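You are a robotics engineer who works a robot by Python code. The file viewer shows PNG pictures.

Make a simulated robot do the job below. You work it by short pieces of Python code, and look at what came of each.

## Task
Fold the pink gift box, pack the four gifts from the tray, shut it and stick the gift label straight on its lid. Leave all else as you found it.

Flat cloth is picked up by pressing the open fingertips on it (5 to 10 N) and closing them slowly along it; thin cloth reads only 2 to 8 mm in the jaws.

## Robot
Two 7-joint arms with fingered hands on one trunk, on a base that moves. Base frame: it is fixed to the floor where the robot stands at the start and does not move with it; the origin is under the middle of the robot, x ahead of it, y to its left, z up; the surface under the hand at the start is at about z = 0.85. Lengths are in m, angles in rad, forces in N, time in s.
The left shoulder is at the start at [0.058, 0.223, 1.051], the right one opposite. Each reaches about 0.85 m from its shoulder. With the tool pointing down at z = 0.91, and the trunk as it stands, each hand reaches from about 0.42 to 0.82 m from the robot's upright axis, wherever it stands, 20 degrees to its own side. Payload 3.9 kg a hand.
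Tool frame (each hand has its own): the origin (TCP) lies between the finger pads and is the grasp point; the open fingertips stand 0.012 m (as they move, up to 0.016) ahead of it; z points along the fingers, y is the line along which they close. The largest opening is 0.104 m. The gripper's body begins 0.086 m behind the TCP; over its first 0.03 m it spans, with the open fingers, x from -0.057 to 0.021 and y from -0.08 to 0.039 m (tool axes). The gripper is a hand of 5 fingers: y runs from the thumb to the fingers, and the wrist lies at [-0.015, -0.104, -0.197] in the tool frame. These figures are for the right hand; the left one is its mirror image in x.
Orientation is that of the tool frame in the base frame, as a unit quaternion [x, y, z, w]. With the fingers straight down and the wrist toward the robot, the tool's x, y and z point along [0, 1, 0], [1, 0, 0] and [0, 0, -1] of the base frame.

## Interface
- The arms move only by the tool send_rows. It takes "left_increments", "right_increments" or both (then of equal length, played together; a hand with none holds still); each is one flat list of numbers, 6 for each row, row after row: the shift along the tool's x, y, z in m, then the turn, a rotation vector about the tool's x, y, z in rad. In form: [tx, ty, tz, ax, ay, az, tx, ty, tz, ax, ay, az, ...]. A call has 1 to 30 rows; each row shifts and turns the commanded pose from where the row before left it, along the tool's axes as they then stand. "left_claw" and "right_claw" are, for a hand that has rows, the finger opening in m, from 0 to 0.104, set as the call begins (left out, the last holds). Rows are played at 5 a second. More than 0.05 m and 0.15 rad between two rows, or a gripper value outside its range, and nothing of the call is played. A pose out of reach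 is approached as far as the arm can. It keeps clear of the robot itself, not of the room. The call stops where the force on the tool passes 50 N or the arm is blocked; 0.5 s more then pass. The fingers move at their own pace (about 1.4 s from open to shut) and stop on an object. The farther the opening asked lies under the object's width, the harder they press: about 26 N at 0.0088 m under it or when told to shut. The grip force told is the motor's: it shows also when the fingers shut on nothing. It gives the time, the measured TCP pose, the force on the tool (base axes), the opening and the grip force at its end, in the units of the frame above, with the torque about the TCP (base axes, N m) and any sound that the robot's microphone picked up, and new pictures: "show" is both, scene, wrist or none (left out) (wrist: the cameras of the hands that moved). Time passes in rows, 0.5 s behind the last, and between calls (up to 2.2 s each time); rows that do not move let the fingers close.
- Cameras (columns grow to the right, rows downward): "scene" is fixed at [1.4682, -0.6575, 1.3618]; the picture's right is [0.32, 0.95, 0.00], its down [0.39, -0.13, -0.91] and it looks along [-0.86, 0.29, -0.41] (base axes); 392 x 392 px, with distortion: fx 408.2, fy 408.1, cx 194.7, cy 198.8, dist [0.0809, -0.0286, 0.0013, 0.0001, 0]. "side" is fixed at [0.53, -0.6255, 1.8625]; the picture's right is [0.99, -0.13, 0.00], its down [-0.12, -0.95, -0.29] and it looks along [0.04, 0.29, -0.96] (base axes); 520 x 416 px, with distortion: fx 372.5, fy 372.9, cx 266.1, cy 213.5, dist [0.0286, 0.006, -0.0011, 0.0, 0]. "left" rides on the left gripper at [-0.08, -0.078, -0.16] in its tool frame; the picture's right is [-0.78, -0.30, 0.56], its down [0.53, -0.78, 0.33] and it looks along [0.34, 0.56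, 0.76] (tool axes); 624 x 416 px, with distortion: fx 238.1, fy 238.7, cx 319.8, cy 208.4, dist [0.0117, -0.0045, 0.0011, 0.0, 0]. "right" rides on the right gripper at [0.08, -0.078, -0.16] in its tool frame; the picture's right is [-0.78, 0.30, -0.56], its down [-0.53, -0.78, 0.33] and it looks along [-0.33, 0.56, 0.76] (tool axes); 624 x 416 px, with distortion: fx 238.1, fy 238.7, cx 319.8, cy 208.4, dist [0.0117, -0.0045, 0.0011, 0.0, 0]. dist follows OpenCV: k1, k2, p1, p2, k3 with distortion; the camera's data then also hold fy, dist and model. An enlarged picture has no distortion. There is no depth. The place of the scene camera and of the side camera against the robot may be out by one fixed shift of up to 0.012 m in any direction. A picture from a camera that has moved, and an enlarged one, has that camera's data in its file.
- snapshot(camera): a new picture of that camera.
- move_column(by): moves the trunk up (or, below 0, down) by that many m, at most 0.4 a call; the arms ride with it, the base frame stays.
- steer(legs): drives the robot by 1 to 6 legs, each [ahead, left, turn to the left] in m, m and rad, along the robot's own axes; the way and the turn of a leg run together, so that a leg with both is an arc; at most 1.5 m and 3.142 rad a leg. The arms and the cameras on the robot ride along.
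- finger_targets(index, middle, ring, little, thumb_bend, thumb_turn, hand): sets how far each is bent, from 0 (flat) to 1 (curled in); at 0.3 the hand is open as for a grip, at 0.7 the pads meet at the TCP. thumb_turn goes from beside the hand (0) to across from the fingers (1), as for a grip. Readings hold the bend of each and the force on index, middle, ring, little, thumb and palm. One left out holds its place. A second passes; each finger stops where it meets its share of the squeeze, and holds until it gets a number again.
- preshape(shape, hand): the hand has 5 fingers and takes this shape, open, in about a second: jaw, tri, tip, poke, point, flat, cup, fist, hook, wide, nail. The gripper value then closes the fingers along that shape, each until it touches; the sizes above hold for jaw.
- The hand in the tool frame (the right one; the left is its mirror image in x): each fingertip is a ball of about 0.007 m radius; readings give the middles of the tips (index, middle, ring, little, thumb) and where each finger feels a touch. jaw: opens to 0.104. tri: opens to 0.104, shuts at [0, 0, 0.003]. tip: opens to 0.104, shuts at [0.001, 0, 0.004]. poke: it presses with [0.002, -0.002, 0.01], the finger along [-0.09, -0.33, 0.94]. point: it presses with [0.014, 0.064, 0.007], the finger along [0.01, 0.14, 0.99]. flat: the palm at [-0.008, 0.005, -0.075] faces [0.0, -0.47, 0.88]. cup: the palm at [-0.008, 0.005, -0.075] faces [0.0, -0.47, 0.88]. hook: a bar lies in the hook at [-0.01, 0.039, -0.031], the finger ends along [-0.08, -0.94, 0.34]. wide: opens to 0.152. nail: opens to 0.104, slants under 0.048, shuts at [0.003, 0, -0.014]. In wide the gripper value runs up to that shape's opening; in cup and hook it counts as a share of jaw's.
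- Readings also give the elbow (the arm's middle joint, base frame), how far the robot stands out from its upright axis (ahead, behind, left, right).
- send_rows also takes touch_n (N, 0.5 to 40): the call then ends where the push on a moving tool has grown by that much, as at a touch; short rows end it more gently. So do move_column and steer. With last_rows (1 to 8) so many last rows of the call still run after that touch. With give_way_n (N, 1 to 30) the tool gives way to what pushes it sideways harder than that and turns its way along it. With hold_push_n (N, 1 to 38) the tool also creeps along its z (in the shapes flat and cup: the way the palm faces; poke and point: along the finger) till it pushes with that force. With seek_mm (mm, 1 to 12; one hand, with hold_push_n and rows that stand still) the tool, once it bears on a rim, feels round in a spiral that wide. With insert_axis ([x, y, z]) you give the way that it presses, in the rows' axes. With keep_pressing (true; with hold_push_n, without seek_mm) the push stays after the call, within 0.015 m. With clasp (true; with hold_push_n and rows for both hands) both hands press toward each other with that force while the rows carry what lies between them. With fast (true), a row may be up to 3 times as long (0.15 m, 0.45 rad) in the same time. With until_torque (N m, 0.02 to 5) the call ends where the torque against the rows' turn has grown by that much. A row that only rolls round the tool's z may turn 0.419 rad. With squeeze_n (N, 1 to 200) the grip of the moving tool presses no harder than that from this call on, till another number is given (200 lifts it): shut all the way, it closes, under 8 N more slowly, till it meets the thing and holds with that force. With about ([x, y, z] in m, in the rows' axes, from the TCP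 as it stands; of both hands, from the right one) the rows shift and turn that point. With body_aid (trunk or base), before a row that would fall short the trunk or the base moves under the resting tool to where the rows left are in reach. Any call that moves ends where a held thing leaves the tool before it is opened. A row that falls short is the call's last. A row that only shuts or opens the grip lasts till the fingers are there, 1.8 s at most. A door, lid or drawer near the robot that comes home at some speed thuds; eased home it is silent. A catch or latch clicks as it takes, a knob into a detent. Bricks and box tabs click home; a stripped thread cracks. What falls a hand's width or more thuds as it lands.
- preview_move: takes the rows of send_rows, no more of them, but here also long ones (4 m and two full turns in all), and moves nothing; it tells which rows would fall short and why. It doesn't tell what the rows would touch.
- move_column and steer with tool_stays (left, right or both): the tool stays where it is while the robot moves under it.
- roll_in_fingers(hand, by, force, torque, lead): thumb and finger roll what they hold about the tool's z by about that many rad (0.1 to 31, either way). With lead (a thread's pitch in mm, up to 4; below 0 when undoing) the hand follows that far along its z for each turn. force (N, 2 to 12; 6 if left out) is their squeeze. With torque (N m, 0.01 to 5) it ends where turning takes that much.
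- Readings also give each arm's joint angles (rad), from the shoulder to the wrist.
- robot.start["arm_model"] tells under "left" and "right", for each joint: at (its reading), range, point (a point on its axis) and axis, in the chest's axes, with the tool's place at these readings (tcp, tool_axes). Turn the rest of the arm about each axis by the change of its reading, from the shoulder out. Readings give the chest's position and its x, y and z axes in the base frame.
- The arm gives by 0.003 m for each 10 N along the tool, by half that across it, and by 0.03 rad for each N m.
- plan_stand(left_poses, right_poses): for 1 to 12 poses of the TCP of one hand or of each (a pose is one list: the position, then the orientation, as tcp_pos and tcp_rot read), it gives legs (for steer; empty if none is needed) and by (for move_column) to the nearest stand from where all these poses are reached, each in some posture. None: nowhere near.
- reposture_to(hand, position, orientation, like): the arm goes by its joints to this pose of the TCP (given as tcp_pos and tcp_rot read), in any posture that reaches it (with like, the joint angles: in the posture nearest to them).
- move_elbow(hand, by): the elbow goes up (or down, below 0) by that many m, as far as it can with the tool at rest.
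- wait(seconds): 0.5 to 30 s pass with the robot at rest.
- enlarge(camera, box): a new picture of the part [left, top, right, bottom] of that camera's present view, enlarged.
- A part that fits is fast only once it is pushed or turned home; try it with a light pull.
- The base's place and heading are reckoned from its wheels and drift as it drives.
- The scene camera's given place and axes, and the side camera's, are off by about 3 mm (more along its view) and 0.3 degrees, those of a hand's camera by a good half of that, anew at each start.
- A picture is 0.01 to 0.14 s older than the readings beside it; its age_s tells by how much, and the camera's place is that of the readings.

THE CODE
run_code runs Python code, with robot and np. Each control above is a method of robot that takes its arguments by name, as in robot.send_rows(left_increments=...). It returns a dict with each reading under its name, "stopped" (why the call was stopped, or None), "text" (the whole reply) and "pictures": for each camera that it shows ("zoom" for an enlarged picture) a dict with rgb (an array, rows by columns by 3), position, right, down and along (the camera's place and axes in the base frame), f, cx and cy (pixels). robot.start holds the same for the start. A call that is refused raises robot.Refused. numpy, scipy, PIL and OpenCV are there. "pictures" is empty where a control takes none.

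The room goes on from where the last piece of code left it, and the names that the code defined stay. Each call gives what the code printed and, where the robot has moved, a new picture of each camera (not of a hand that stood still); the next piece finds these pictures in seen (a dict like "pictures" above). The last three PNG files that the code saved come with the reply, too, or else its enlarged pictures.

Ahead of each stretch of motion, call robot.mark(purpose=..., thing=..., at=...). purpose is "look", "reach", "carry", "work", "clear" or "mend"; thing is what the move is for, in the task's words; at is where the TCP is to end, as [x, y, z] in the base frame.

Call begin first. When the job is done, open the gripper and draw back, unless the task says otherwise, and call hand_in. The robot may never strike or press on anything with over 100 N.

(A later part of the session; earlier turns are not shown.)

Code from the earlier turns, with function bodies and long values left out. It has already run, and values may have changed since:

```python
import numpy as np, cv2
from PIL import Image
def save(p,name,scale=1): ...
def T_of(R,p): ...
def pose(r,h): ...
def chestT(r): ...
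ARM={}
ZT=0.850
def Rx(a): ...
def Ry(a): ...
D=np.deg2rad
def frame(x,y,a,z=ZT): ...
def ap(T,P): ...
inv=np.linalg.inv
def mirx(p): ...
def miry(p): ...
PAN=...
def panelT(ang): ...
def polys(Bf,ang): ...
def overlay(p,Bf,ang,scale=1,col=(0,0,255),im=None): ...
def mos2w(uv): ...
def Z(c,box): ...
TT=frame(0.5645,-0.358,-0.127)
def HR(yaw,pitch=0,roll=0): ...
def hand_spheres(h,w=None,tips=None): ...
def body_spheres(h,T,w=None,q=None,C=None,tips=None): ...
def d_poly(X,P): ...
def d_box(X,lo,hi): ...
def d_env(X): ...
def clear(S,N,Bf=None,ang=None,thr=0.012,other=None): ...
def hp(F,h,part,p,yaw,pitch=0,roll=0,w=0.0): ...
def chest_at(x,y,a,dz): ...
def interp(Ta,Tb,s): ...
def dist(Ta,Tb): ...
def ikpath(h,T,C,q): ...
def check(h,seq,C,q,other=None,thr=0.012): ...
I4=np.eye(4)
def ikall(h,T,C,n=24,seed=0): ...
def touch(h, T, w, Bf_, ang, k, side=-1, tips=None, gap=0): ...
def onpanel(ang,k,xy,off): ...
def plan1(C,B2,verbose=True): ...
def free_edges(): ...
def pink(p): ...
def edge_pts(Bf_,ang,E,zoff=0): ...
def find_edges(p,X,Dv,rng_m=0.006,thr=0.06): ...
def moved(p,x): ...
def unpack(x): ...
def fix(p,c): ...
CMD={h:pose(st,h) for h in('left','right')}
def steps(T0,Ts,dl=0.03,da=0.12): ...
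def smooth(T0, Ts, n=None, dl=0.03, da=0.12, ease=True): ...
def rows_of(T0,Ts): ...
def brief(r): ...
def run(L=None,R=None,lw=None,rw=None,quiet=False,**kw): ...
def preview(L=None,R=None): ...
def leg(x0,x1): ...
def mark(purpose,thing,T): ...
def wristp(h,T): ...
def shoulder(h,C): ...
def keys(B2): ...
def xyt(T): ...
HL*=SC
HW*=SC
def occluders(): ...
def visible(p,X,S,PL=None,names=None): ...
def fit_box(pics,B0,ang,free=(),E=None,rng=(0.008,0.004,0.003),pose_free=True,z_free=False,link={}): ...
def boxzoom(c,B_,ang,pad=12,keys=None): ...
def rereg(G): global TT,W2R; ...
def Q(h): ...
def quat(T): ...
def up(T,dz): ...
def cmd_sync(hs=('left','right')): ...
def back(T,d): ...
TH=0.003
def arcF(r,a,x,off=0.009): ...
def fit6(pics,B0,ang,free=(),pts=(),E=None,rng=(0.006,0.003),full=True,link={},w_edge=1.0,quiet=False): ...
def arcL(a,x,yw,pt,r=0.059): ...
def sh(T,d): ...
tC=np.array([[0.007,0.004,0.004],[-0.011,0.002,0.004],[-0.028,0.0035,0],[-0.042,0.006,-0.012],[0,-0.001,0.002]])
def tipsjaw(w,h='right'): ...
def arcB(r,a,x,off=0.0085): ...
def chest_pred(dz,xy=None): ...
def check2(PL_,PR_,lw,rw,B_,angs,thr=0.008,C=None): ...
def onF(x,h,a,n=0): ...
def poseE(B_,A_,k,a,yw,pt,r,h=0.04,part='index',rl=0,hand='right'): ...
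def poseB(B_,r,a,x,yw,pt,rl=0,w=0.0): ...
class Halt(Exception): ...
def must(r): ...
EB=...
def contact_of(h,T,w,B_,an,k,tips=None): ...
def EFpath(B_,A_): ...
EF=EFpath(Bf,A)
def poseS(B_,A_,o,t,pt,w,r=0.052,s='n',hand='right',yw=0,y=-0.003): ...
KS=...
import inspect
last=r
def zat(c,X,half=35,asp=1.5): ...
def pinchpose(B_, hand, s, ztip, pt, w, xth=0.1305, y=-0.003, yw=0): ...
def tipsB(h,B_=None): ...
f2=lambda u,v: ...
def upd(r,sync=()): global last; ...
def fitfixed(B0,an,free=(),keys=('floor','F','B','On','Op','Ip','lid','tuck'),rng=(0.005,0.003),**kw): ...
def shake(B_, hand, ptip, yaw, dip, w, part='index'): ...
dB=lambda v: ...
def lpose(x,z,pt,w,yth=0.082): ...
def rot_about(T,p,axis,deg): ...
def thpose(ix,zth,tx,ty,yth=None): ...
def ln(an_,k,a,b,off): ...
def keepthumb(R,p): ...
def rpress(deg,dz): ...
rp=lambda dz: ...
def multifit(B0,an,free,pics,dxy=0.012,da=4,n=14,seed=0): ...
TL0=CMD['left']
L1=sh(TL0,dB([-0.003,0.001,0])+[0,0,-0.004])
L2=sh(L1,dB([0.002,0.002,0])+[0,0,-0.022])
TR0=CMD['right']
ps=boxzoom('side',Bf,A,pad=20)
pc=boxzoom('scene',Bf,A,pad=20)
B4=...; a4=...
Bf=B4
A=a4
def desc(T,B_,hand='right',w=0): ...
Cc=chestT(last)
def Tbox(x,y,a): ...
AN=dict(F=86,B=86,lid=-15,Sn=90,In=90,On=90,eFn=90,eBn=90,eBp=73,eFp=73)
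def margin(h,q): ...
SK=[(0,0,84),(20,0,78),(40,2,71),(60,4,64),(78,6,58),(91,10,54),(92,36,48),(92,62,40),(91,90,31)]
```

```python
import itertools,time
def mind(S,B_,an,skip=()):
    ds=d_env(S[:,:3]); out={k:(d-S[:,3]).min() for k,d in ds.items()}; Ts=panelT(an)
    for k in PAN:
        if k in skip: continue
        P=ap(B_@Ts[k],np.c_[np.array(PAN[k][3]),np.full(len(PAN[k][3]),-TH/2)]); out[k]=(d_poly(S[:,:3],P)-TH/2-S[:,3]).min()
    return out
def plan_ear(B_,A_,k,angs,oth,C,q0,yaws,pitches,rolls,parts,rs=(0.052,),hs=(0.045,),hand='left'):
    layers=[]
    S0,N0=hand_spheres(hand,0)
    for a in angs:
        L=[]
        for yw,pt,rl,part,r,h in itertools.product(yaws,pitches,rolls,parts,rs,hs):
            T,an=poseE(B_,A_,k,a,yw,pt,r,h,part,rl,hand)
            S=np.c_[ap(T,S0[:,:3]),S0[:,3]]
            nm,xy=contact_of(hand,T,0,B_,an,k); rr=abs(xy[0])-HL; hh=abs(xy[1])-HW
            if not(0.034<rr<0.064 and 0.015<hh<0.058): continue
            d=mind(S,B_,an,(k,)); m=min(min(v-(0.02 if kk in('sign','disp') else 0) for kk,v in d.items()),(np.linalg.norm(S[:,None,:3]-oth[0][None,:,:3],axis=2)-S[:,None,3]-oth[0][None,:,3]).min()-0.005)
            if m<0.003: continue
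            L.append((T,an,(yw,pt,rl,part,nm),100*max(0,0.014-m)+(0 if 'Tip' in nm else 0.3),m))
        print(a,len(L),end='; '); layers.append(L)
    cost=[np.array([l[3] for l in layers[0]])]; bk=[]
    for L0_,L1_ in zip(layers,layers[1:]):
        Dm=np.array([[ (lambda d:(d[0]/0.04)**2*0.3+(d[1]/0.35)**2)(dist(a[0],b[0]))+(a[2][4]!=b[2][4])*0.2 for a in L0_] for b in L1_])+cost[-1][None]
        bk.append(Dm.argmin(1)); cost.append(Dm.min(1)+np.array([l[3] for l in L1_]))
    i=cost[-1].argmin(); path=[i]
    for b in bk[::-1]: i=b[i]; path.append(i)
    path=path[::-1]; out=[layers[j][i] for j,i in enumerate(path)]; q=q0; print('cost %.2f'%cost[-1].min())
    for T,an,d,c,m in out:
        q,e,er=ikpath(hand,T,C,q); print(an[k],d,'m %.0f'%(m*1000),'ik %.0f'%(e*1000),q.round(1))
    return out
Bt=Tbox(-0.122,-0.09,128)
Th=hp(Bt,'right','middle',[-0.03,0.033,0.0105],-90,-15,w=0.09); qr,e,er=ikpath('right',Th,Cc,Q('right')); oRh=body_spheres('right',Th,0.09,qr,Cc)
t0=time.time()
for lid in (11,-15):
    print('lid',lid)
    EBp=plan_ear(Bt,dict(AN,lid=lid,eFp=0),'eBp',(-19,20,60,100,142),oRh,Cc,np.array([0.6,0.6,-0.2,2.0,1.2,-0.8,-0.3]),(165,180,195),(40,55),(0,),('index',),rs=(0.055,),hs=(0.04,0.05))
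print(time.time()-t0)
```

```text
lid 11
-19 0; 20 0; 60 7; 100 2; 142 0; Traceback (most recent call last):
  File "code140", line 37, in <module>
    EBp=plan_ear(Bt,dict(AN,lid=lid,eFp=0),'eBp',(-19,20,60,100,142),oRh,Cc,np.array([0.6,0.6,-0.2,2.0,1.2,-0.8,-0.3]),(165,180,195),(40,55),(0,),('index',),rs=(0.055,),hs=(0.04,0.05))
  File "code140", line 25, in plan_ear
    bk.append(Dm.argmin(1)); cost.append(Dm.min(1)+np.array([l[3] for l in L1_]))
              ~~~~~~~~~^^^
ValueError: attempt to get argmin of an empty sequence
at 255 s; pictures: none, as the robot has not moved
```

```python
S0,N0=hand_spheres('left',0)
for lid in (11,-15):
  for a in (-19,20,142):
    for yw,pt,rl in [(180,40,0),(195,40,0),(180,60,0),(165,50,0),(180,50,20),(180,50,-20)]:
        T,an=poseE(Bt,dict(AN,lid=lid,eFp=0),'eBp',a,yw,pt,0.055,0.045,'index',rl,'left')
        print(lid,a,(yw,pt,rl),contact_of('left',T,0,Bt,an,'eBp'),clear(*body_spheres('left',T,0),Bt,an,0.006,oRh))
```

```text
11 -19 (180, 40, 0) ('index', [0.174, -0.135]) ['base-disp 4', 'index-eBp -0']
11 -19 (195, 40, 0) ('thumb', [0.198, -0.136]) ['thumb-disp 19', 'thumb-eBp 0']
11 -19 (180, 60, 0) ('index', [0.184, -0.144]) ['wrist-table -4', 'palm-disp -20', 'index-eBp 0']
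11 -19 (165, 50, 0) ('index', [0.176, -0.135]) ['base-disp -28', 'index-eBp -0']
11 -19 (180, 50, 20) ('index', [0.177, -0.144]) ['base-disp -4', 'index-eBp 0']
11 -19 (180, 50, -20) ('thumb', [0.19, -0.123]) ['base-disp -19', 'thumb-eBp 0']
11 20 (180, 40, 0) ('index', [0.175, -0.135]) ['palm-disp 26', 'index-eBp 0']
11 20 (195, 40, 0) ('index', [0.175, -0.135]) ['index-eBp -0']
11 20 (180, 60, 0) ('indexTip', [0.171, -0.122]) ['palm-disp 2', 'indexTip-eBp 0']
11 20 (165, 50, 0) ('indexTip', [0.171, -0.122]) ['base-disp -6', 'indexTip-eBp 0']
11 20 (180, 50, 20) ('index', [0.178, -0.133]) ['index-eBp -0']
11 20 (180, 50, -20) ('indexTip', [0.171, -0.122]) ['palm-disp -7', 'indexTip-eBp 0']
11 142 (180, 40, 0) ('littleTip', [0.135, -0.139]) ['littleTip-eBp 0', 'little-lid 5', 'palm-fp -6']
11 142 (195, 40, 0) ('littleTip', [0.127, -0.139]) ['little-B 5', 'littleTip-eBp -0', 'palm-fp -1']
11 142 (180, 60, 0) ('littleTip', [0.131, -0.135]) ['littleTip-eBp -0', 'little-fp -2']
11 142 (165, 50, 0) ('littleTip', [0.142, -0.138]) ['base-disp 11', 'littleTip-eBp -0', 'palm-fp -12']
11 142 (180, 50, 20) ('ringTip', [0.149, -0.138]) ['ringTip-eBp 0']
11 142 (180, 50, -20) ('little', [0.114, -0.149]) ['little-B -0', 'little-eBp 0', 'palm-fp -8']
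-15 -19 (180, 40, 0) ('index', [0.174, -0.135]) ['base-disp 4', 'index-eBp -0']
-15 -19 (195, 40, 0) ('thumb', [0.198, -0.136]) ['thumb-disp 19', 'thumb-eBp 0']
-15 -19 (180, 60, 0) ('index', [0.184, -0.144]) ['wrist-table -4', 'palm-disp -20', 'index-eBp 0']
-15 -19 (165, 50, 0) ('index', [0.176, -0.135]) ['base-disp -28', 'index-eBp -0']
-15 -19 (180, 50, 20) ('index', [0.177, -0.144]) ['base-disp -4', 'index-eBp 0']
-15 -19 (180, 50, -20) ('thumb', [0.19, -0.123]) ['base-disp -19', 'thumb-eBp 0']
-15 20 (180, 40, 0) ('index', [0.175, -0.135]) ['palm-disp 26', 'index-eBp 0']
-15 20 (195, 40, 0) ('index', [0.175, -0.135]) ['index-eBp -0']
-15 20 (180, 60, 0) ('indexTip', [0.171, -0.122]) ['palm-disp 2', 'indexTip-eBp 0']
-15 20 (165, 50, 0) ('indexTip', [0.171, -0.122]) ['base-disp -6', 'indexTip-eBp 0']
-15 20 (180, 50, 20) ('index', [0.178, -0.133]) ['index-eBp -0']
-15 20 (180, 50, -20) ('indexTip', [0.171, -0.122]) ['palm-disp -7', 'indexTip-eBp 0']
-15 142 (180, 40, 0) ('littleTip', [0.135, -0.139]) ['littleTip-eBp 0']
-15 142 (195, 40, 0) ('littleTip', [0.127, -0.139]) ['little-B 5', 'littleTip-eBp -0']
-15 142 (180, 60, 0) ('littleTip', [0.131, -0.135]) ['littleTip-eBp -0']
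-15 142 (165, 50, 0) ('littleTip', [0.142, -0.138]) ['base-disp 11', 'littleTip-eBp -0', 'palm-fp 5']
-15 142 (180, 50, 20) ('ringTip', [0.149, -0.138]) ['ringTip-eBp 0']
-15 142 (180, 50, -20) ('little', [0.114, -0.149]) ['little-B -0', 'little-eBp 0', 'little-fp -6']
at 255 s; pictures: none, as the robot has not moved
```

```python
def plan_ear(B_,A_,k,angs,oth,C,q0,grid,hand='left',mmin=0.003):
    layers=[]; S0,N0=hand_spheres(hand,0)
    for a in angs:
        L=[]
        for yw,pt,rl,part,r,h in grid(a):
            T,an=poseE(B_,A_,k,a,yw,pt,r,h,part,rl,hand)
            S=np.c_[ap(T,S0[:,:3]),S0[:,3]]
            nm,xy=contact_of(hand,T,0,B_,an,k); rr=abs(xy[0])-HL; hh=abs(xy[1])-HW
            if not(0.030<rr<0.064 and 0.012<hh<0.062) or nm.startswith('thumb'): continue
            d=mind(S,B_,an,(k,)); m=min(min(v-(0.012 if kk in('sign','disp') else 0) for kk,v in d.items()),(np.linalg.norm(S[:,None,:3]-oth[0][None,:,:3],axis=2)-S[:,None,3]-oth[0][None,:,3]).min()-0.005)
            if m<mmin: continue
            L.append((T,an,(yw,pt,rl,part,r,h,nm,round(rr,3),round(hh,3)),100*max(0,0.014-m)+(0 if 'Tip' in nm else 0.3)+20*max(0,0.045-rr),m))
        print(a,len(L),end='; '); layers.append(L)
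    if min(map(len,layers))==0: return None
    cost=[np.array([l[3] for l in layers[0]])]; bk=[]
    for L0_,L1_ in zip(layers,layers[1:]):
        P0=np.array([l[0][:3,3] for l in L0_]); P1=np.array([l[0][:3,3] for l in L1_]); R0=np.array([l[0][:3,:3].ravel() for l in L0_]); R1=np.array([l[0][:3,:3].ravel() for l in L1_])
        ang=np.arccos(np.clip((R1@R0.T-1)/2,-1,1)); Dm=0.3*(np.linalg.norm(P1[:,None]-P0[None],axis=2)/0.04)**2+(ang/0.35)**2+cost[-1][None]
        bk.append(Dm.argmin(1)); cost.append(Dm.min(1)+np.array([l[3] for l in L1_]))
    i=cost[-1].argmin(); path=[i]
    for b in bk[::-1]: i=b[i]; path.append(i)
    path=path[::-1]; out=[layers[j][i] for j,i in enumerate(path)]; q=q0; print('cost %.2f'%cost[-1].min())
    for T,an,d,c,m in out:
        q,e,er=ikpath(hand,T,C,q); print(an[k],d,'m %.0f'%(m*1000),'ik %.0f'%(e*1000),q.round(1))
    return out
Bt=Tbox(-0.128,-0.112,130)
Th=hp(Bt,'right','middle',[-0.03,0.033,0.0105],-90,-15,w=0.09); qr,e,er=ikpath('right',Th,Cc,Q('right')); oRh=body_spheres('right',Th,0.09,qr,Cc); print(qr.round(1),e)
gB=lambda a:itertools.product((175,188,200),(30,42,54),(0,12,24),('index',) if a<70 else ('index','middle','ring'),(0.052,),(0.042,))
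t0=time.time(); qL0=np.array([0.6,0.6,-0.2,2.0,1.2,-0.8,-0.3])
for lid in (11,-15):
    print('lid',lid); EBp=plan_ear(Bt,dict(AN,lid=lid,eFp=0),'eBp',(-19,20,60,100,142),oRh,Cc,qL0,gB)
print(time.time()-t0)
```

```text
[ 1.4  0.3 -1.   1.3  1.2 -1.5 -0. ] 2.7194799110210365e-16
lid 11
-19 0; 20 4; 60 15; 100 26; 142 31; lid -15
-19 0; 20 4; 60 18; 100 30; 142 31; 3.8086631298065186
at 255 s; pictures: none, as the robot has not moved
```

```python
def gB(a):
    if a<0: return itertools.product((150,160,170,180),(15,25,35,45),(-15,0,15),('index',),(0.052,0.06),(0.045,))
    if a<40: return itertools.product((160,170,180,190),(25,35,45,55),(-10,0,12,24),('index',),(0.052,0.06),(0.042,))
    return itertools.product((165,178,190),(30,42,54),(0,12,24),('index',) if a<70 else ('index','middle','ring'),(0.052,),(0.042,))
res={}
for lid in (11,-15):
    print('lid',lid); res[lid]=plan_ear(Bt,dict(AN,lid=lid,eFp=0),'eBp',(-19,10,40,75,110,142),oRh,Cc,qL0,gB)
def gF(a):
    return itertools.product((165,180,195,210) ,(25,40,55),(-15,0,15),('index','middle','ring'),(0.052,),(0.045,))
for lid in (11,-15):
    print('front, lid',lid); res['F',lid]=plan_ear(Bt,dict(AN,lid=lid,eBp=73),'eFp',(0,30,60,90,116,142),oRh,Cc,qL0,gF)
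```

```text
lid 11
-19 23; 10 21; 40 13; 75 12; 110 37; 142 25; cost 3.12
-19 (180, 25, 0, 'index', 0.06, 0.045, 'index', 0.059, 0.059) m 20 ik 0 [ 0.7  0.8 -0.3  1.9  1.2 -1.1 -0.2]
10 (180, 35, 0, 'index', 0.06, 0.042, 'index', 0.062, 0.055) m 22 ik 0 [ 0.5  0.8 -0.2  2.   1.2 -0.8 -0.3]
40 (178, 42, 0, 'index', 0.052, 0.042, 'indexTip', 0.052, 0.042) m 16 ik 0 [ 0.4  0.7 -0.2  2.   1.2 -0.7 -0.3]
75 (190, 54, 0, 'index', 0.052, 0.042, 'indexTip', 0.052, 0.042) m 15 ik 0 [ 0.2  0.4 -0.1  2.1  0.7 -0.5 -0.2]
110 (190, 54, 0, 'ring', 0.052, 0.042, 'ringTip', 0.052, 0.042) m 29 ik 0 [ 0.3  0.3 -0.2  2.1  0.5 -0.6 -0.2]
142 (190, 54, 0, 'ring', 0.052, 0.042, 'littleTip', 0.037, 0.052) m 17 ik 0 [ 0.4  0.2 -0.3  2.   0.5 -0.6 -0.2]
lid -15
-19 18; 10 15; 40 13; 75 21; 110 41; 142 30; cost 2.86
-19 (180, 35, 0, 'index', 0.06, 0.045, 'index', 0.061, 0.058) m 10 ik 0 [ 0.5  0.8 -0.2  1.9  1.3 -0.9 -0.4]
10 (180, 35, 0, 'index', 0.06, 0.042, 'index', 0.062, 0.055) m 20 ik 0 [ 0.5  0.8 -0.1  2.   1.2 -0.9 -0.3]
40 (178, 42, 0, 'index', 0.052, 0.042, 'indexTip', 0.052, 0.042) m 14 ik 0 [ 0.4  0.7 -0.2  2.   1.2 -0.7 -0.3]
75 (178, 54, 0, 'index', 0.052, 0.042, 'indexTip', 0.052, 0.042) m 13 ik 0 [ 0.3  0.6 -0.2  2.   1.3 -0.5 -0.6]
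110 (178, 54, 0, 'middle', 0.052, 0.042, 'ringTip', 0.036, 0.047) m 15 ik 0 [ 0.4  0.5 -0.2  2.   1.1 -0.5 -0.5]
142 (178, 54, 0, 'ring', 0.052, 0.042, 'littleTip', 0.038, 0.052) m 19 ik 0 [ 0.4  0.4 -0.3  2.   1.1 -0.5 -0.4]
front, lid 11
0 20; 30 15; 60 24; 90 30; 116 47; 142 72; cost 1.52
0 (165, 40, 15, 'ring', 0.052, 0.045, 'littleTip', 0.055, 0.058) m 41 ik 0 [ 0.3  0.6 -0.4  2.5  0.7 -0.9 -0.3]
30 (165, 40, 15, 'ring', 0.052, 0.045, 'littleTip', 0.061, 0.058) m 29 ik 0 [ 0.3  0.6 -0.4  2.4  0.9 -0.8 -0.3]
60 (165, 40, 15, 'middle', 0.052, 0.045, 'ringTip', 0.064, 0.052) m 29 ik 0 [ 0.4  0.7 -0.4  2.3  1.  -0.8 -0.4]
90 (165, 40, 15, 'ring', 0.052, 0.045, 'ringTip', 0.052, 0.045) m 15 ik 0 [ 0.5  0.6 -0.4  2.2  1.  -0.8 -0.4]
116 (165, 40, 15, 'index', 0.052, 0.045, 'indexTip', 0.052, 0.045) m 21 ik 0 [ 0.6  0.6 -0.5  2.1  1.1 -0.8 -0.5]
142 (165, 40, 15, 'index', 0.052, 0.045, 'index', 0.047, 0.058) m 23 ik 0 [ 0.7  0.5 -0.5  2.   1.  -0.8 -0.4]
front, lid -15
0 20; 30 15; 60 24; 90 30; 116 48; 142 73; cost 1.52
0 (165, 40, 15, 'ring', 0.052, 0.045, 'littleTip', 0.055, 0.058) m 41 ik 0 [ 0.3  0.6 -0.4  2.5  0.7 -0.9 -0.3]
30 (165, 40, 15, 'ring', 0.052, 0.045, 'littleTip', 0.061, 0.058) m 29 ik 0 [ 0.3  0.6 -0.4  2.4  0.9 -0.8 -0.3]
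60 (165, 40, 15, 'middle', 0.052, 0.045, 'ringTip', 0.064, 0.052) m 29 ik 0 [ 0.4  0.7 -0.4  2.3  1.  -0.8 -0.4]
90 (165, 40, 15, 'ring', 0.052, 0.045, 'ringTip', 0.052, 0.045) m 15 ik 0 [ 0.5  0.6 -0.4  2.2  1.  -0.8 -0.4]
116 (165, 40, 15, 'index', 0.052, 0.045, 'indexTip', 0.052, 0.045) m 21 ik 0 [ 0.6  0.6 -0.5  2.1  1.1 -0.8 -0.5]
142 (165, 40, 15, 'index', 0.052, 0.045, 'index', 0.047, 0.058) m 23 ik 0 [ 0.7  0.5 -0.5  2.   1.  -0.8 -0.4]
at 255 s; pictures: none, as the robot has not moved
```

```python
cmd_sync(); TL0=CMD['left']; TR0=CMD['right']; A.update(F=87)
GL=hp(I4,'left','tcp',[0.022,0.0795,0.040],-90,3); TLg=Bf@GL
La=sh(TL0,dB([0,0.004,0])+[0,0,0.012]); Lb=sh(TL0,dB([0.008,0.009,0])+[0,0,0.028]); Lc=hp(Bf,'left','tcp',[-0.03,0.08,0.068],-92,16)
PL_=[La,Lb]+smooth(Lb,[Lc,TLg],n=9)
Rw=T_of(HR(20,12),ap(TT,[-0.19,-0.375,0.15]))
R1=up(TR0,0.005); R2=hp(Bf,'right','tcp',[-0.1125,0.008,0.05],0,8); R3=hp(Bf,'right','tcp',[-0.114,0.016,0.10],0,12); R4=hp(Bf,'right','tcp',[-0.17,0.016,0.125],0,18); R5=hp(Bf,'right','tcp',[-0.265,-0.03,0.14],2,16)
PR_=[R1,R1,R1,R1]+smooth(R1,[R2,R3,R4,R5,Rw],n=16)
PL_+=[PL_[-1]]*(len(PR_)-len(PL_))
qa,qb=check2(PL_,PR_,0.046,0.04,Bf,A,thr=0.006); print(qa.round(1),qb.round(1))
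x0,y0,a0=xyt(inv(TT)@Bf)
def turnB(s):
    a=np.rad2deg(a0)+(130-np.rad2deg(a0))*s; x=x0+(-0.128-x0)*s; y=np.interp(s,[0,0.25,0.8,1],[y0,-0.116,-0.116,-0.112]); return Tbox(x,y,a)
u=np.arange(1,21)/20; u=0.7*u+0.3*u*u*(3-2*u); oR=body_spheres('right',Rw,0.04,qb,Cc); q=qa
for s in u:
    B_=turnB(s); T=B_@GL; q,e,er=ikpath('left',T,Cc,q); P=np.vstack(list(polys(B_,A).values())); de=d_env(P); Y=ap(inv(TT),P)
    print('%.2f'%s,'ik %.0f'%(e*1000),q.round(1),'disp %.0f sign-y %.3f'%(de['disp'].min()*1000,Y[Y[:,0]>0.04,1].max() if (Y[:,0]>0.04).any() else 0),[c for c in clear(*body_spheres('left',T,0.003,q,Cc),B_,A,0.008,oR) if '-F' not in c],clear(*oR,B_,A,0.03))
```

```text
left cmd-meas [  0.2  -3.1 -12.6]
right cmd-meas [-0.2 -0.1 -4.3]
0 L ['thumbTip-F 2', 'indexTip-eFn -1', 'indexTip-On -2', 'indexTip-Sn -6', 'indexTip-In -6', 'middle-other:index 8'] R [] err 0 0
1 L ['middleTip-other:index 11'] R [] err 0 0
2 L ['indexTip-other:index 13'] R [] err 0 0
3 L ['indexTip-other:index 16'] R [] err 0 0
4 L ['indexTip-other:index 17'] R [] err 0 0
5 L ['index-other:index 20'] R [] err 0 0
6 L ['index-other:index 32'] R [] err 0 0
[ 1.5  0.6 -1.2  1.3  1.6 -1.1 -0.5] [ 1.4  0.9 -0.9  1.6  1.5 -1.2 -0.1]
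0.04 ik 0 [ 1.5  0.6 -1.2  1.3  1.6 -1.1 -0.3] disp 164 sign-y 0.073 [] []
0.08 ik 0 [ 1.5  0.6 -1.2  1.4  1.5 -1.1 -0.2] disp 154 sign-y 0.086 [] []
0.12 ik 0 [ 1.5  0.6 -1.3  1.5  1.4 -1.1 -0. ] disp 142 sign-y 0.100 [] []
0.17 ik 0 [ 1.5  0.6 -1.3  1.6  1.3 -1.1  0.2] disp 128 sign-y 0.112 [] []
0.22 ik 0 [ 1.5  0.6 -1.3  1.6  1.2 -1.1  0.4] disp 116 sign-y 0.123 [] []
0.27 ik 0 [ 1.5  0.6 -1.3  1.7  1.1 -1.1  0.6] disp 88 sign-y 0.042 [] []
0.33 ik 0 [ 1.5  0.6 -1.3  1.7  1.  -1.2  0.7] disp 58 sign-y 0.065 [] []
0.39 ik 0 [ 1.5  0.6 -1.3  1.8  0.9 -1.3  0.9] disp 32 sign-y 0.087 [] []
0.44 ik 0 [ 1.5  0.5 -1.4  1.8  0.9 -1.4  1.1] disp 24 sign-y 0.107 [] []
0.50 ik 0 [ 1.6  0.5 -1.4  1.8  0.8 -1.5  1.2] disp 21 sign-y 0.000 [] []
0.56 ik 0 [ 1.6  0.4 -1.4  1.8  0.8 -1.5  1.3] disp 22 sign-y 0.000 [] []
0.61 ik 0 [ 1.6  0.4 -1.4  1.8  0.8 -1.6  1.5] disp 27 sign-y 0.000 [] []
0.67 ik 0 [ 1.6  0.3 -1.5  1.7  0.8 -1.7  1.6] disp 27 sign-y 0.000 [] []
0.73 ik 0 [ 1.7  0.2 -1.5  1.7  0.8 -1.7  1.7] disp 22 sign-y 0.000 [] []
0.78 ik 0 [ 1.7  0.2 -1.6  1.6  0.9 -1.8  1.8] disp 21 sign-y 0.000 [] []
0.83 ik 0 [ 1.7  0.1 -1.6  1.6  0.9 -1.8  1.9] disp 22 sign-y 0.000 [] []
0.88 ik 0 [ 1.8  0.1 -1.6  1.5  1.  -1.8  2. ] disp 25 sign-y 0.000 [] []
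0.92 ik 0 [ 1.8  0.  -1.7  1.4  1.1 -1.8  2. ] disp 39 sign-y 0.000 [] []
0.96 ik 0 [ 1.8 -0.  -1.7  1.3  1.1 -1.8  2.1] disp 60 sign-y 0.000 [] []
1.00 ik 0 [ 1.8 -0.1 -1.7  1.3  1.2 -1.9  2.1] disp 80 sign-y 0.000 [] []
at 255 s; pictures: scene, side
```

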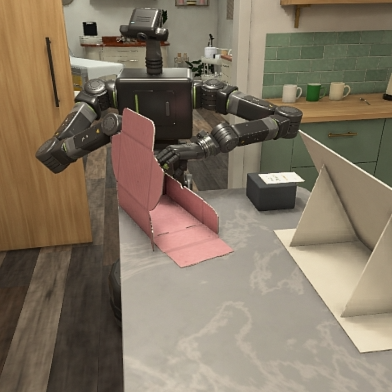

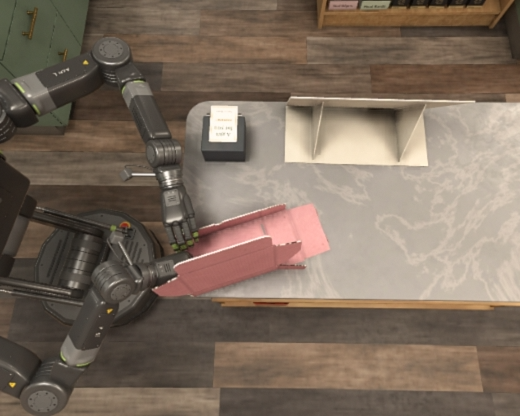

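```python
import inspect
mark('reach','pink gift box (front wall, to turn it)',PL_[-1])
r=must(run(L=PL_,R=PR_,lw=0.046,rw=0.04))
upd(r,('left','right'))
print(np.round(CMD['left'][:3,3]-PL_[-1][:3,3],4))
ps=[boxzoom('side',Bf,A,keys=('floor','F','B','On','Op','Ip','lid','tuck'),pad=5),boxzoom('scene',Bf,A,keys=('floor','F','B','On','Op','Ip','lid','tuck'),pad=5)]
save(ps[0],'a.png',1); save(ps[1],'b.png',1)
```

```text
t 260.1 stopped=None
 l p[ 0.4601 -0.3556  0.8889] err 1.4mm/1.8deg F[0.1, 0.6, 0.4] w0.0468 g0.0 ff[0.0, 0.0, 0.0, 0.0, 0.0, 0.0] q[ 1.7  0.6 -1.5  1.3  1.9 -1.  -0.5]
 r p[ 0.3267 -0.7069  1.0011] err 2.0mm/0.2deg F[-0.6, -0.2, -0.5] w0.0368 g0.1 ff[0.0, 0.0, 0.1, 0.0, 0.0, 0.0] q[ 1.2  0.8 -0.5  1.6  1.3 -1.4 -0.1]
   >> left joints allow a turn about the tool's z of: [0.873, -2.967]
   >> right joints allow a turn about the tool's z of: [3.316, -1.571]
[ 0.0007 -0.0003 -0.0011]
at 260 s; pictures: scene, right, left, side, a.png, b.png
```

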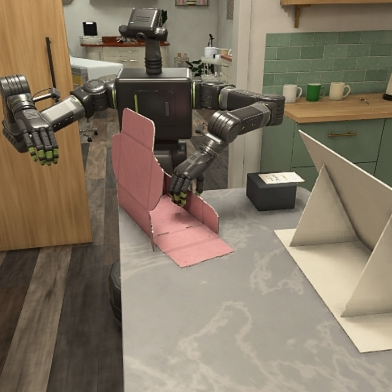

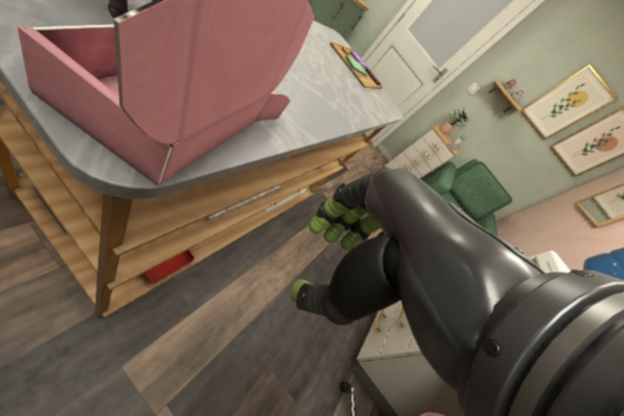

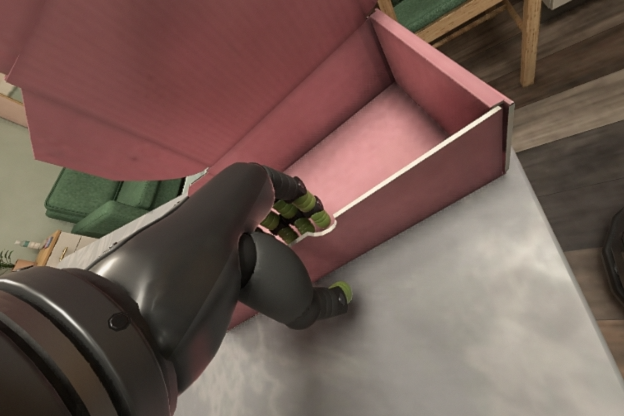

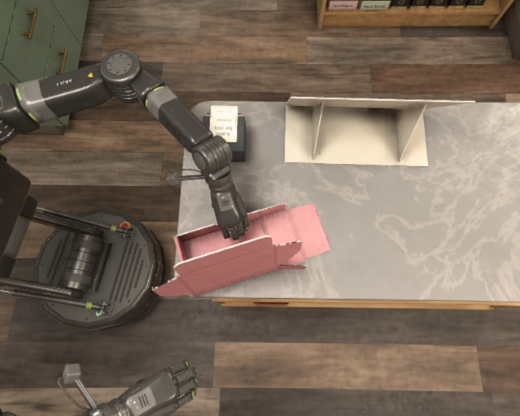

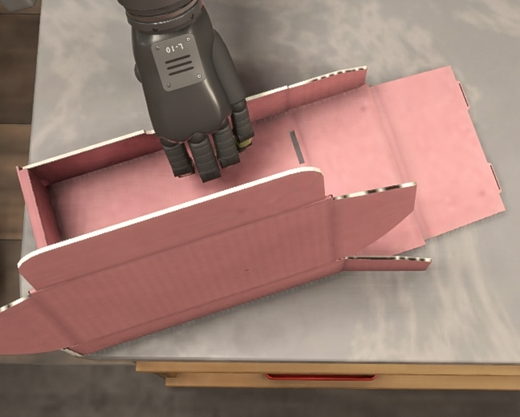

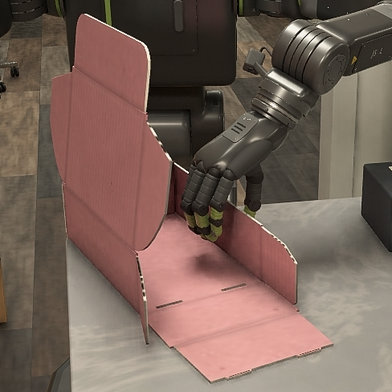

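```python
B2,A2=fitfixed(Bf,A,free=('F','B','lid'))
print(xyt(B2),xyt(Bf),A2)
p=boxzoom('side',B2,A2,pad=5); Image.fromarray(overlay(p,B2,A2,2)).save('a.png')
p=boxzoom('scene',B2,A2,pad=5); Image.fromarray(overlay(p,B2,A2,2)).save('b.png')
print(np.round(GL,4)); print(np.round(inv(B2)@CMD['left'],4)); print(np.round(tipsB('left',B2),4))
print(u)
```

```text
fit [ 0.4535 -0.4373  0.85  ] zyx [10.8 -0.   0. ] {'F': 91.0, 'B': 87.6, 'lid': 10.9} n [79, 98] med 0.35 pts 
[ 0.45354903 -0.43730922  0.18923967] [ 0.45278436 -0.43748151  0.19013111] {'F': np.float64(90.9607994996696), 'B': np.float64(87.57259239124787), 'lid': np.float64(10.881287238880379), 'eBn': 90, 'eBp': -19, 'eFn': 90, 'On': 90, 'Sn': 90, 'In': 90}
[[ 1.      0.      0.      0.022 ]
 [ 0.     -0.9986 -0.0523  0.0795]
 [ 0.      0.0523 -0.9986  0.04  ]
 [ 0.      0.      0.      1.    ]]
[[ 1.     -0.003  -0.0061  0.0218]
 [-0.0031 -0.9998 -0.0215  0.079 ]
 [-0.006   0.0215 -0.9998  0.0389]
 [ 0.      0.      0.      1.    ]]
[[0.0164 0.0499 0.0357]
 [0.0327 0.0483 0.0363]
 [0.0491 0.0491 0.0391]
 [0.0637 0.0471 0.0513]
 [0.022  0.1099 0.0351]]
[0.037175 0.0784   0.123225 0.1712   0.221875 0.2748   0.329525 0.3856
 0.442575 0.5      0.557425 0.6144   0.670475 0.7252   0.778125 0.8288
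 0.876775 0.9216   0.962825 1.      ]
at 260 s; pictures: a.png, b.png
```

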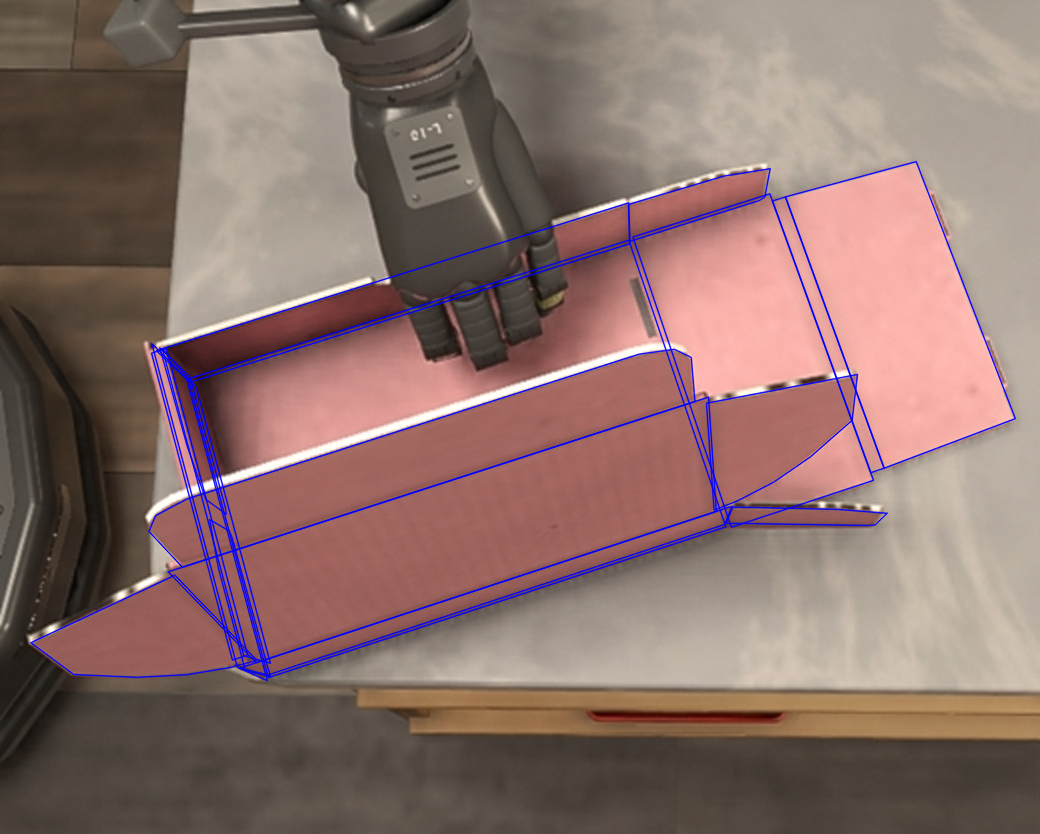

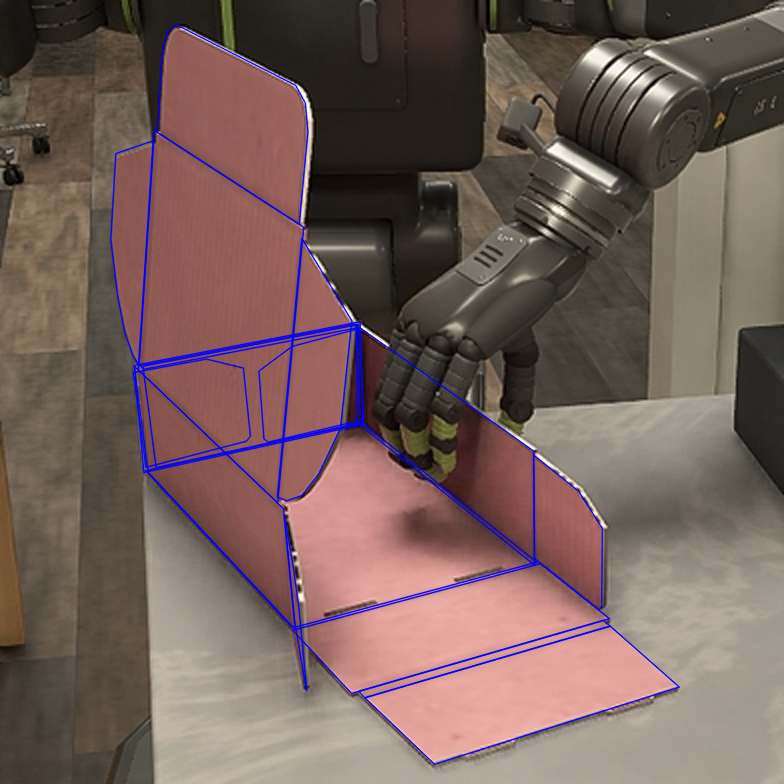

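```python
Bf,A=B2,A2
G0=inv(Bf)@CMD['left']
off=lambda s: Bf@inv(turnB(0))
def Bs(s):
    Bn=turnB(s); d=(Bf[:3,3]-turnB(0)[:3,3])*(1-s); Bn=Bn.copy(); Bn[:3,3]+=d; return Bn
PT=[up(Bs(s)@G0,0.0015*min(1,s*12,(1-s)*12)) for s in u]
r=preview(L=PT)
C=chestT(last); q=Q('left')
for i,T in enumerate(PT):
    q,e,_=ikpath('left',T,C,q)
    if i%3==1: print(i,np.round(q,2),round(e*1000,1))
print([j['range'] for j in robot.start['arm_model']['left']['joints']] if 'joints' in robot.start['arm_model']['left'] else robot.start['arm_model']['left'])
```

```text
every row is in reach
1 [ 1.7   0.64 -1.55  1.41  1.69 -0.94 -0.2 ] 0.0
4 [ 1.73  0.64 -1.58  1.62  1.34 -0.95  0.41] 0.0
7 [ 1.72  0.58 -1.57  1.77  1.05 -1.16  0.97] 0.0
10 [ 1.73  0.44 -1.58  1.79  0.94 -1.44  1.41] 0.0
13 [ 1.76  0.25 -1.62  1.69  0.97 -1.65  1.75] 0.0
16 [ 1.82  0.08 -1.7   1.5   1.1  -1.76  2.01] 0.0
19 [ 1.87 -0.06 -1.78  1.29  1.24 -1.8   2.17] 0.0
{'at': [2.13349, 0.20001, -1.14947, 1.48789, 1.27985, -1.9066, 1.187], 'range': [[-1.15192, 2.96706], [-0.40143, 2.56563], [-2.56563, 2.56563], [0.03491, 2.51327], [-2.86234, 2.86234], [-2.00713, 2.00713], [-3.00197, 3.00197]], 'point': [[0.0383, 0.1556, 0.0001], [0.0384, 0.2251, 0.0], [0.1198, 0.2447, 0.0515], [0.3084, 0.2726, 0.1804], [0.3253, 0.1935, 0.2372], [0.3259, 0.0138, 0.3372], [0.3659, 0.0137, 0.2994]], 'axis': [[-0.0003, -1.0, 0.0019], [-0.5348, 0.0018, 0.845], [-0.8282, -0.1994, -0.5237], [0.5565, -0.4025, -0.7269], [-0.003, 0.8739, -0.4862], [-0.6363, -0.3767, -0.6732], [-0.7274, 0.0022, 0.6863]], 'slides': [False, False, False, False, False, False, False], 'tcp': [0.462, -0.0018, 0.1603], 'tool_axes': [[0.0, 1.0, -0.0032], [0.9858, 0.0006, 0.1679], [0.1679, -0.0032, -0.9858]]}
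at 260 s; pictures: scene, side
```

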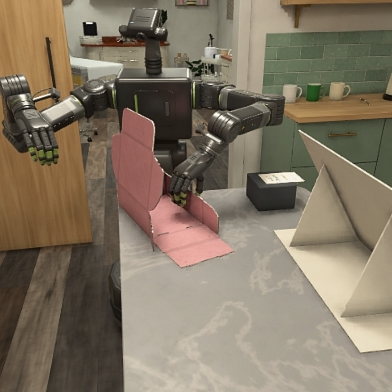

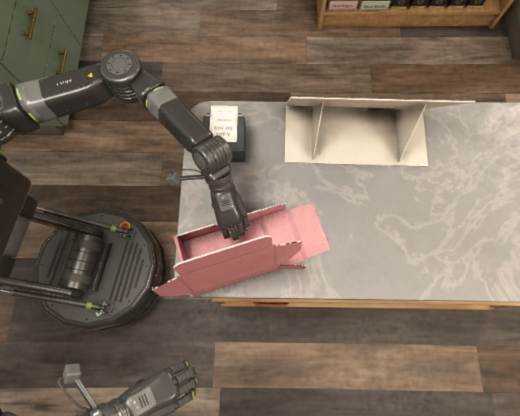

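```python
mark('carry','pink gift box (turn its open side toward me)',PT[-1])
r=must(run(L=[CMD['left']],lw=0.0,squeeze_n=15))
print(np.round(tipsB('left',Bf),4))
B2,A2=fitfixed(Bf,A,free=('F',))
```

```text
t 263.3 stopped=None
 l p[ 0.4601 -0.3552  0.8892] err 0.5mm/0.3deg F[0.0, 0.6, -0.7] w0.0001 g14.5 ff[7.4, 4.7, 1.7, 0.1, 13.8, 0.1] q[ 1.7  0.6 -1.5  1.3  1.9 -1.  -0.5]
 r p[ 0.3269 -0.7064  1.0009] err 0.6mm/0.0deg F[0.9, -0.1, 0.7] w0.0368 g0.0 ff[0.0, 0.0, 0.0, 0.0, 0.0, 0.0] q[ 1.2  0.8 -0.5  1.6  1.3 -1.4 -0.1]
   >> left joints allow a turn about the tool's z of: [0.873, -2.967]
[[0.0162 0.0747 0.0351]
 [0.0335 0.0764 0.0355]
 [0.0491 0.0784 0.0389]
 [0.0636 0.0776 0.052 ]
 [0.0216 0.0872 0.0364]]
fit [ 0.465  -0.4366  0.85  ] zyx [16.9 -0.   0. ] {'F': 90.1} n [17, 20] med 0.65 pts
at 263 s; pictures: scene, left, side, 766_zoom.png, 768_zoom.png
```

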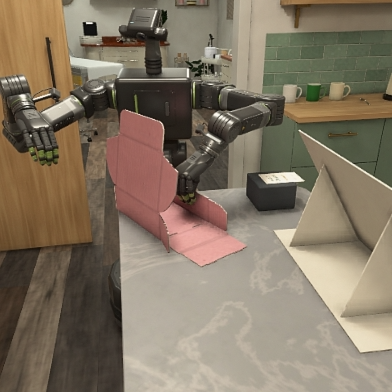

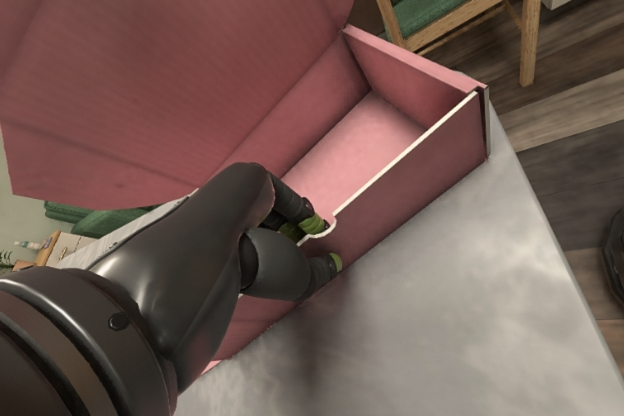

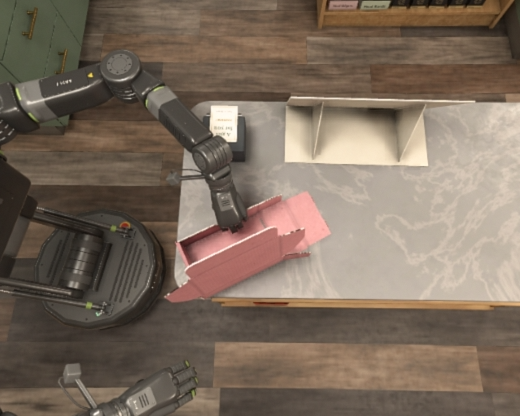

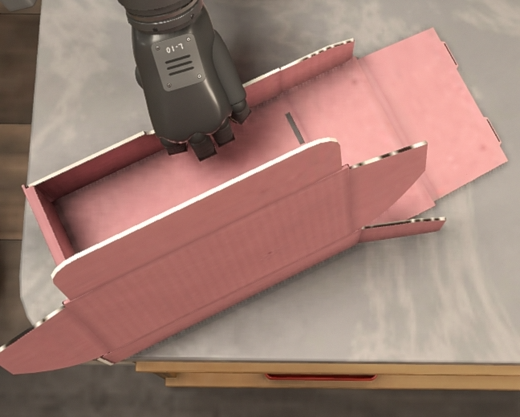

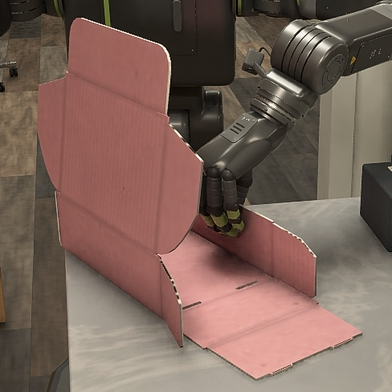

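```python
KS=('floor','F','B','On','Op','Ip','lid','tuck')
def refit(B0,an,free=(),dxy=0.008,da=3,n=10,keys=KS):
    pics=[boxzoom('side',B0,an,keys=keys,pad=8),boxzoom('scene',B0,an,keys=keys,pad=8)]
    B_,a_=multifit(B0,an,free,pics,dxy=dxy,da=da,n=n)
    Image.fromarray(overlay(pics[0],B_,a_,2)).save('a.png'); Image.fromarray(overlay(pics[1],B_,a_,2)).save('b.png')
    x,y,a=xyt(inv(TT)@B_); print('T',round(x,4),round(y,4),round(np.rad2deg(a),1))
    return B_,a_
B2,A2=refit(frame(0.465,-0.4366,D(19)),A,free=('F',))
```

```text
fit [ 0.4638 -0.4343  0.85  ] zyx [19.2 -0.   0. ] {'F': 90.7} n [89, 88] med 0.38 pts 
T -0.0902 -0.0883 26.6
at 263 s; pictures: a.png, b.png
```

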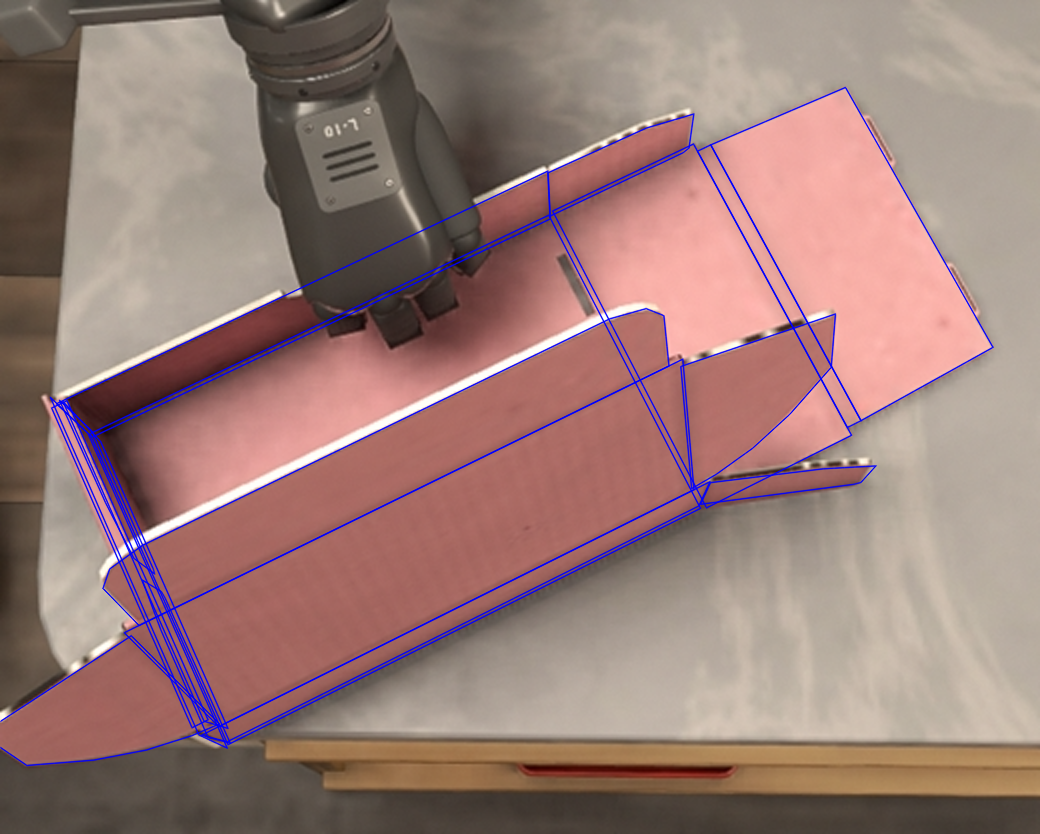

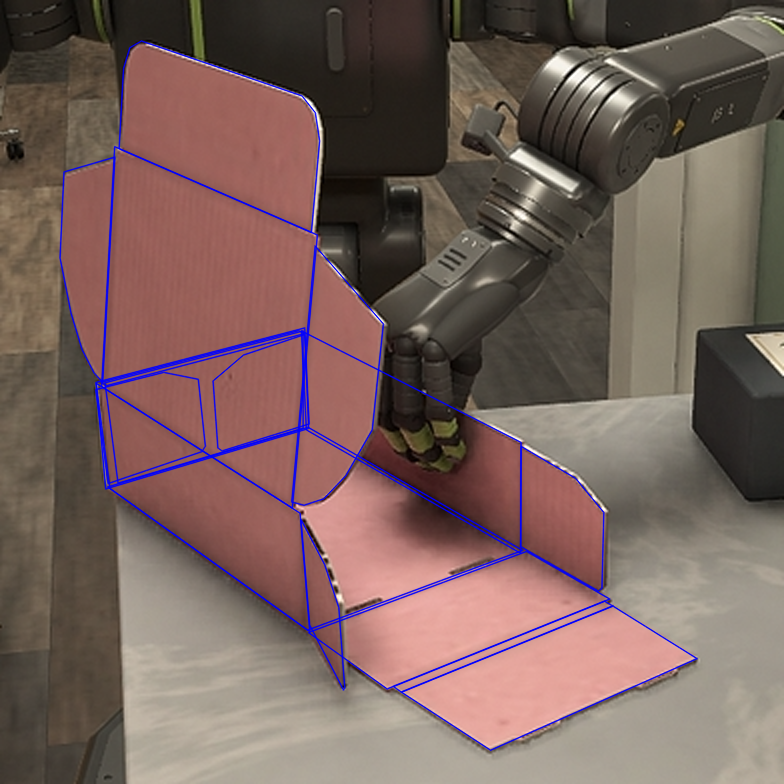

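```python
Bf,A=B2,A2
G0=inv(Bf)@CMD['left']
x0,y0,a0=xyt(inv(TT)@Bf)
def turnB(s):
    a=np.rad2deg(a0)+(130-np.rad2deg(a0))*s; x=x0+(-0.128-x0)*s; y=np.interp(s,[0,0.25,0.8,1],[y0,-0.116,-0.116,-0.112]); return Tbox(x,y,a)
def boxpts(B_,an,n=8):
    out=[]
    for k,P in polys(B_,an).items():
        for i in range(len(P)):
            s=np.linspace(0,1,n)[:,None]; out.append(P[i]*(1-s)+P[(i+1)%len(P)]*s)
    return np.vstack(out)
def obst(B_,an):
    X=ap(inv(TT),boxpts(B_,an)); z=X[:,2]+ (ZT if abs(TT[2,3]-ZT)<1e-6 else 0)
    def dbox(lo,hi): 
        P=np.c_[X[:,:2],z]; return np.linalg.norm(np.maximum(0,np.maximum(np.array(lo)-P,P-np.array(hi))),axis=1).min()
    return round(dbox([-0.18,0.185,0.85],[-0.057,0.33,0.93])*1000),round(dbox([0.06,0.168,0.85],[0.46,0.38,0.86])*1000)
PT=[up(turnB(s)@G0,0.0015*min(1,s*12,(1-s)*12)) for s in u]
print([obst(turnB(s),A) for s in u])
r=preview(L=PT)
check2(PT,[CMD['right']]*20,0.0,0.04,Tbox(3,3,0),A,0.02)
sr=body_spheres('right',CMD['right'],0.04,Q('right'),chestT(last))
print([clear(*sr,turnB(s),A,0.04) for s in u])
```

```text
[(143, 62), (133, 52), (121, 43), (108, 37), (90, 47), (66, 54), (39, 57), (24, 56), (21, 51), (22, 56), (25, 76), (30, 104), (24, 131), (22, 143), (21, 159), (23, 176), (27, 193), (42, 210), (61, 227), (79, 242)]
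every row is in reach
[[], [], [], [], [], [], [], [], [], [], [], [], [], [], [], [], [], [], [], []]
at 263 s; pictures: scene, side
```

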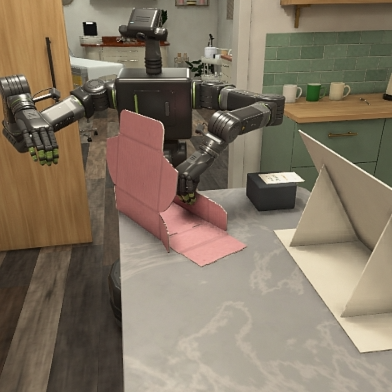

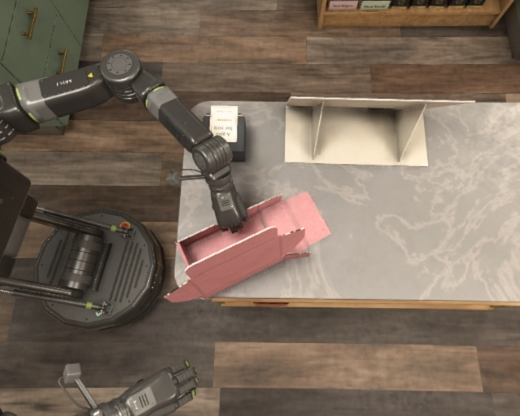

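```python
mark('carry','pink gift box (turn its open side toward me)',PT[-1])
r=must(run(L=PT))
Bp=pose(last,'left')@inv(G0); x,y,a=xyt(Bp); print(xyt(inv(TT)@Bp))
B2,A2=refit(frame(x,y,a),A,free=('F','lid'),dxy=0.012,da=6,n=14)
```

```text
t 267.8 stopped=None
 l p[ 0.3462 -0.4761  0.891 ] err 2.8mm/0.4deg F[0.4, -0.1, 0.0] w0.0001 g15.2 ff[7.5, 5.1, 1.9, 0.1, 14.6, 0.0] q[ 1.9  0.  -1.8  1.4  1.2 -1.7  2.1]
 r p[ 0.327  -0.7065  0.9997] err 1.5mm/0.0deg F[-0.6, 0.2, -0.2] w0.0368 g0.1 ff[0.1, 0.1, 0.0, 0.1, 0.0, 0.1] q[ 1.2  0.8 -0.5  1.6  1.3 -1.4 -0.1]
   >> left joints allow a turn about the tool's z of: [3.316, -1.047]
[-0.12912607 -0.11334377  2.26679375]
fit [ 0.4186 -0.4537  0.85  ] zyx [121.5  -0.    0. ] {'F': 90.8, 'lid': 10.6} n [80, 74] med 0.83 pts 
T -0.1326 -0.1133 128.9
at 268 s; pictures: scene, left, side, a.png, b.png
```

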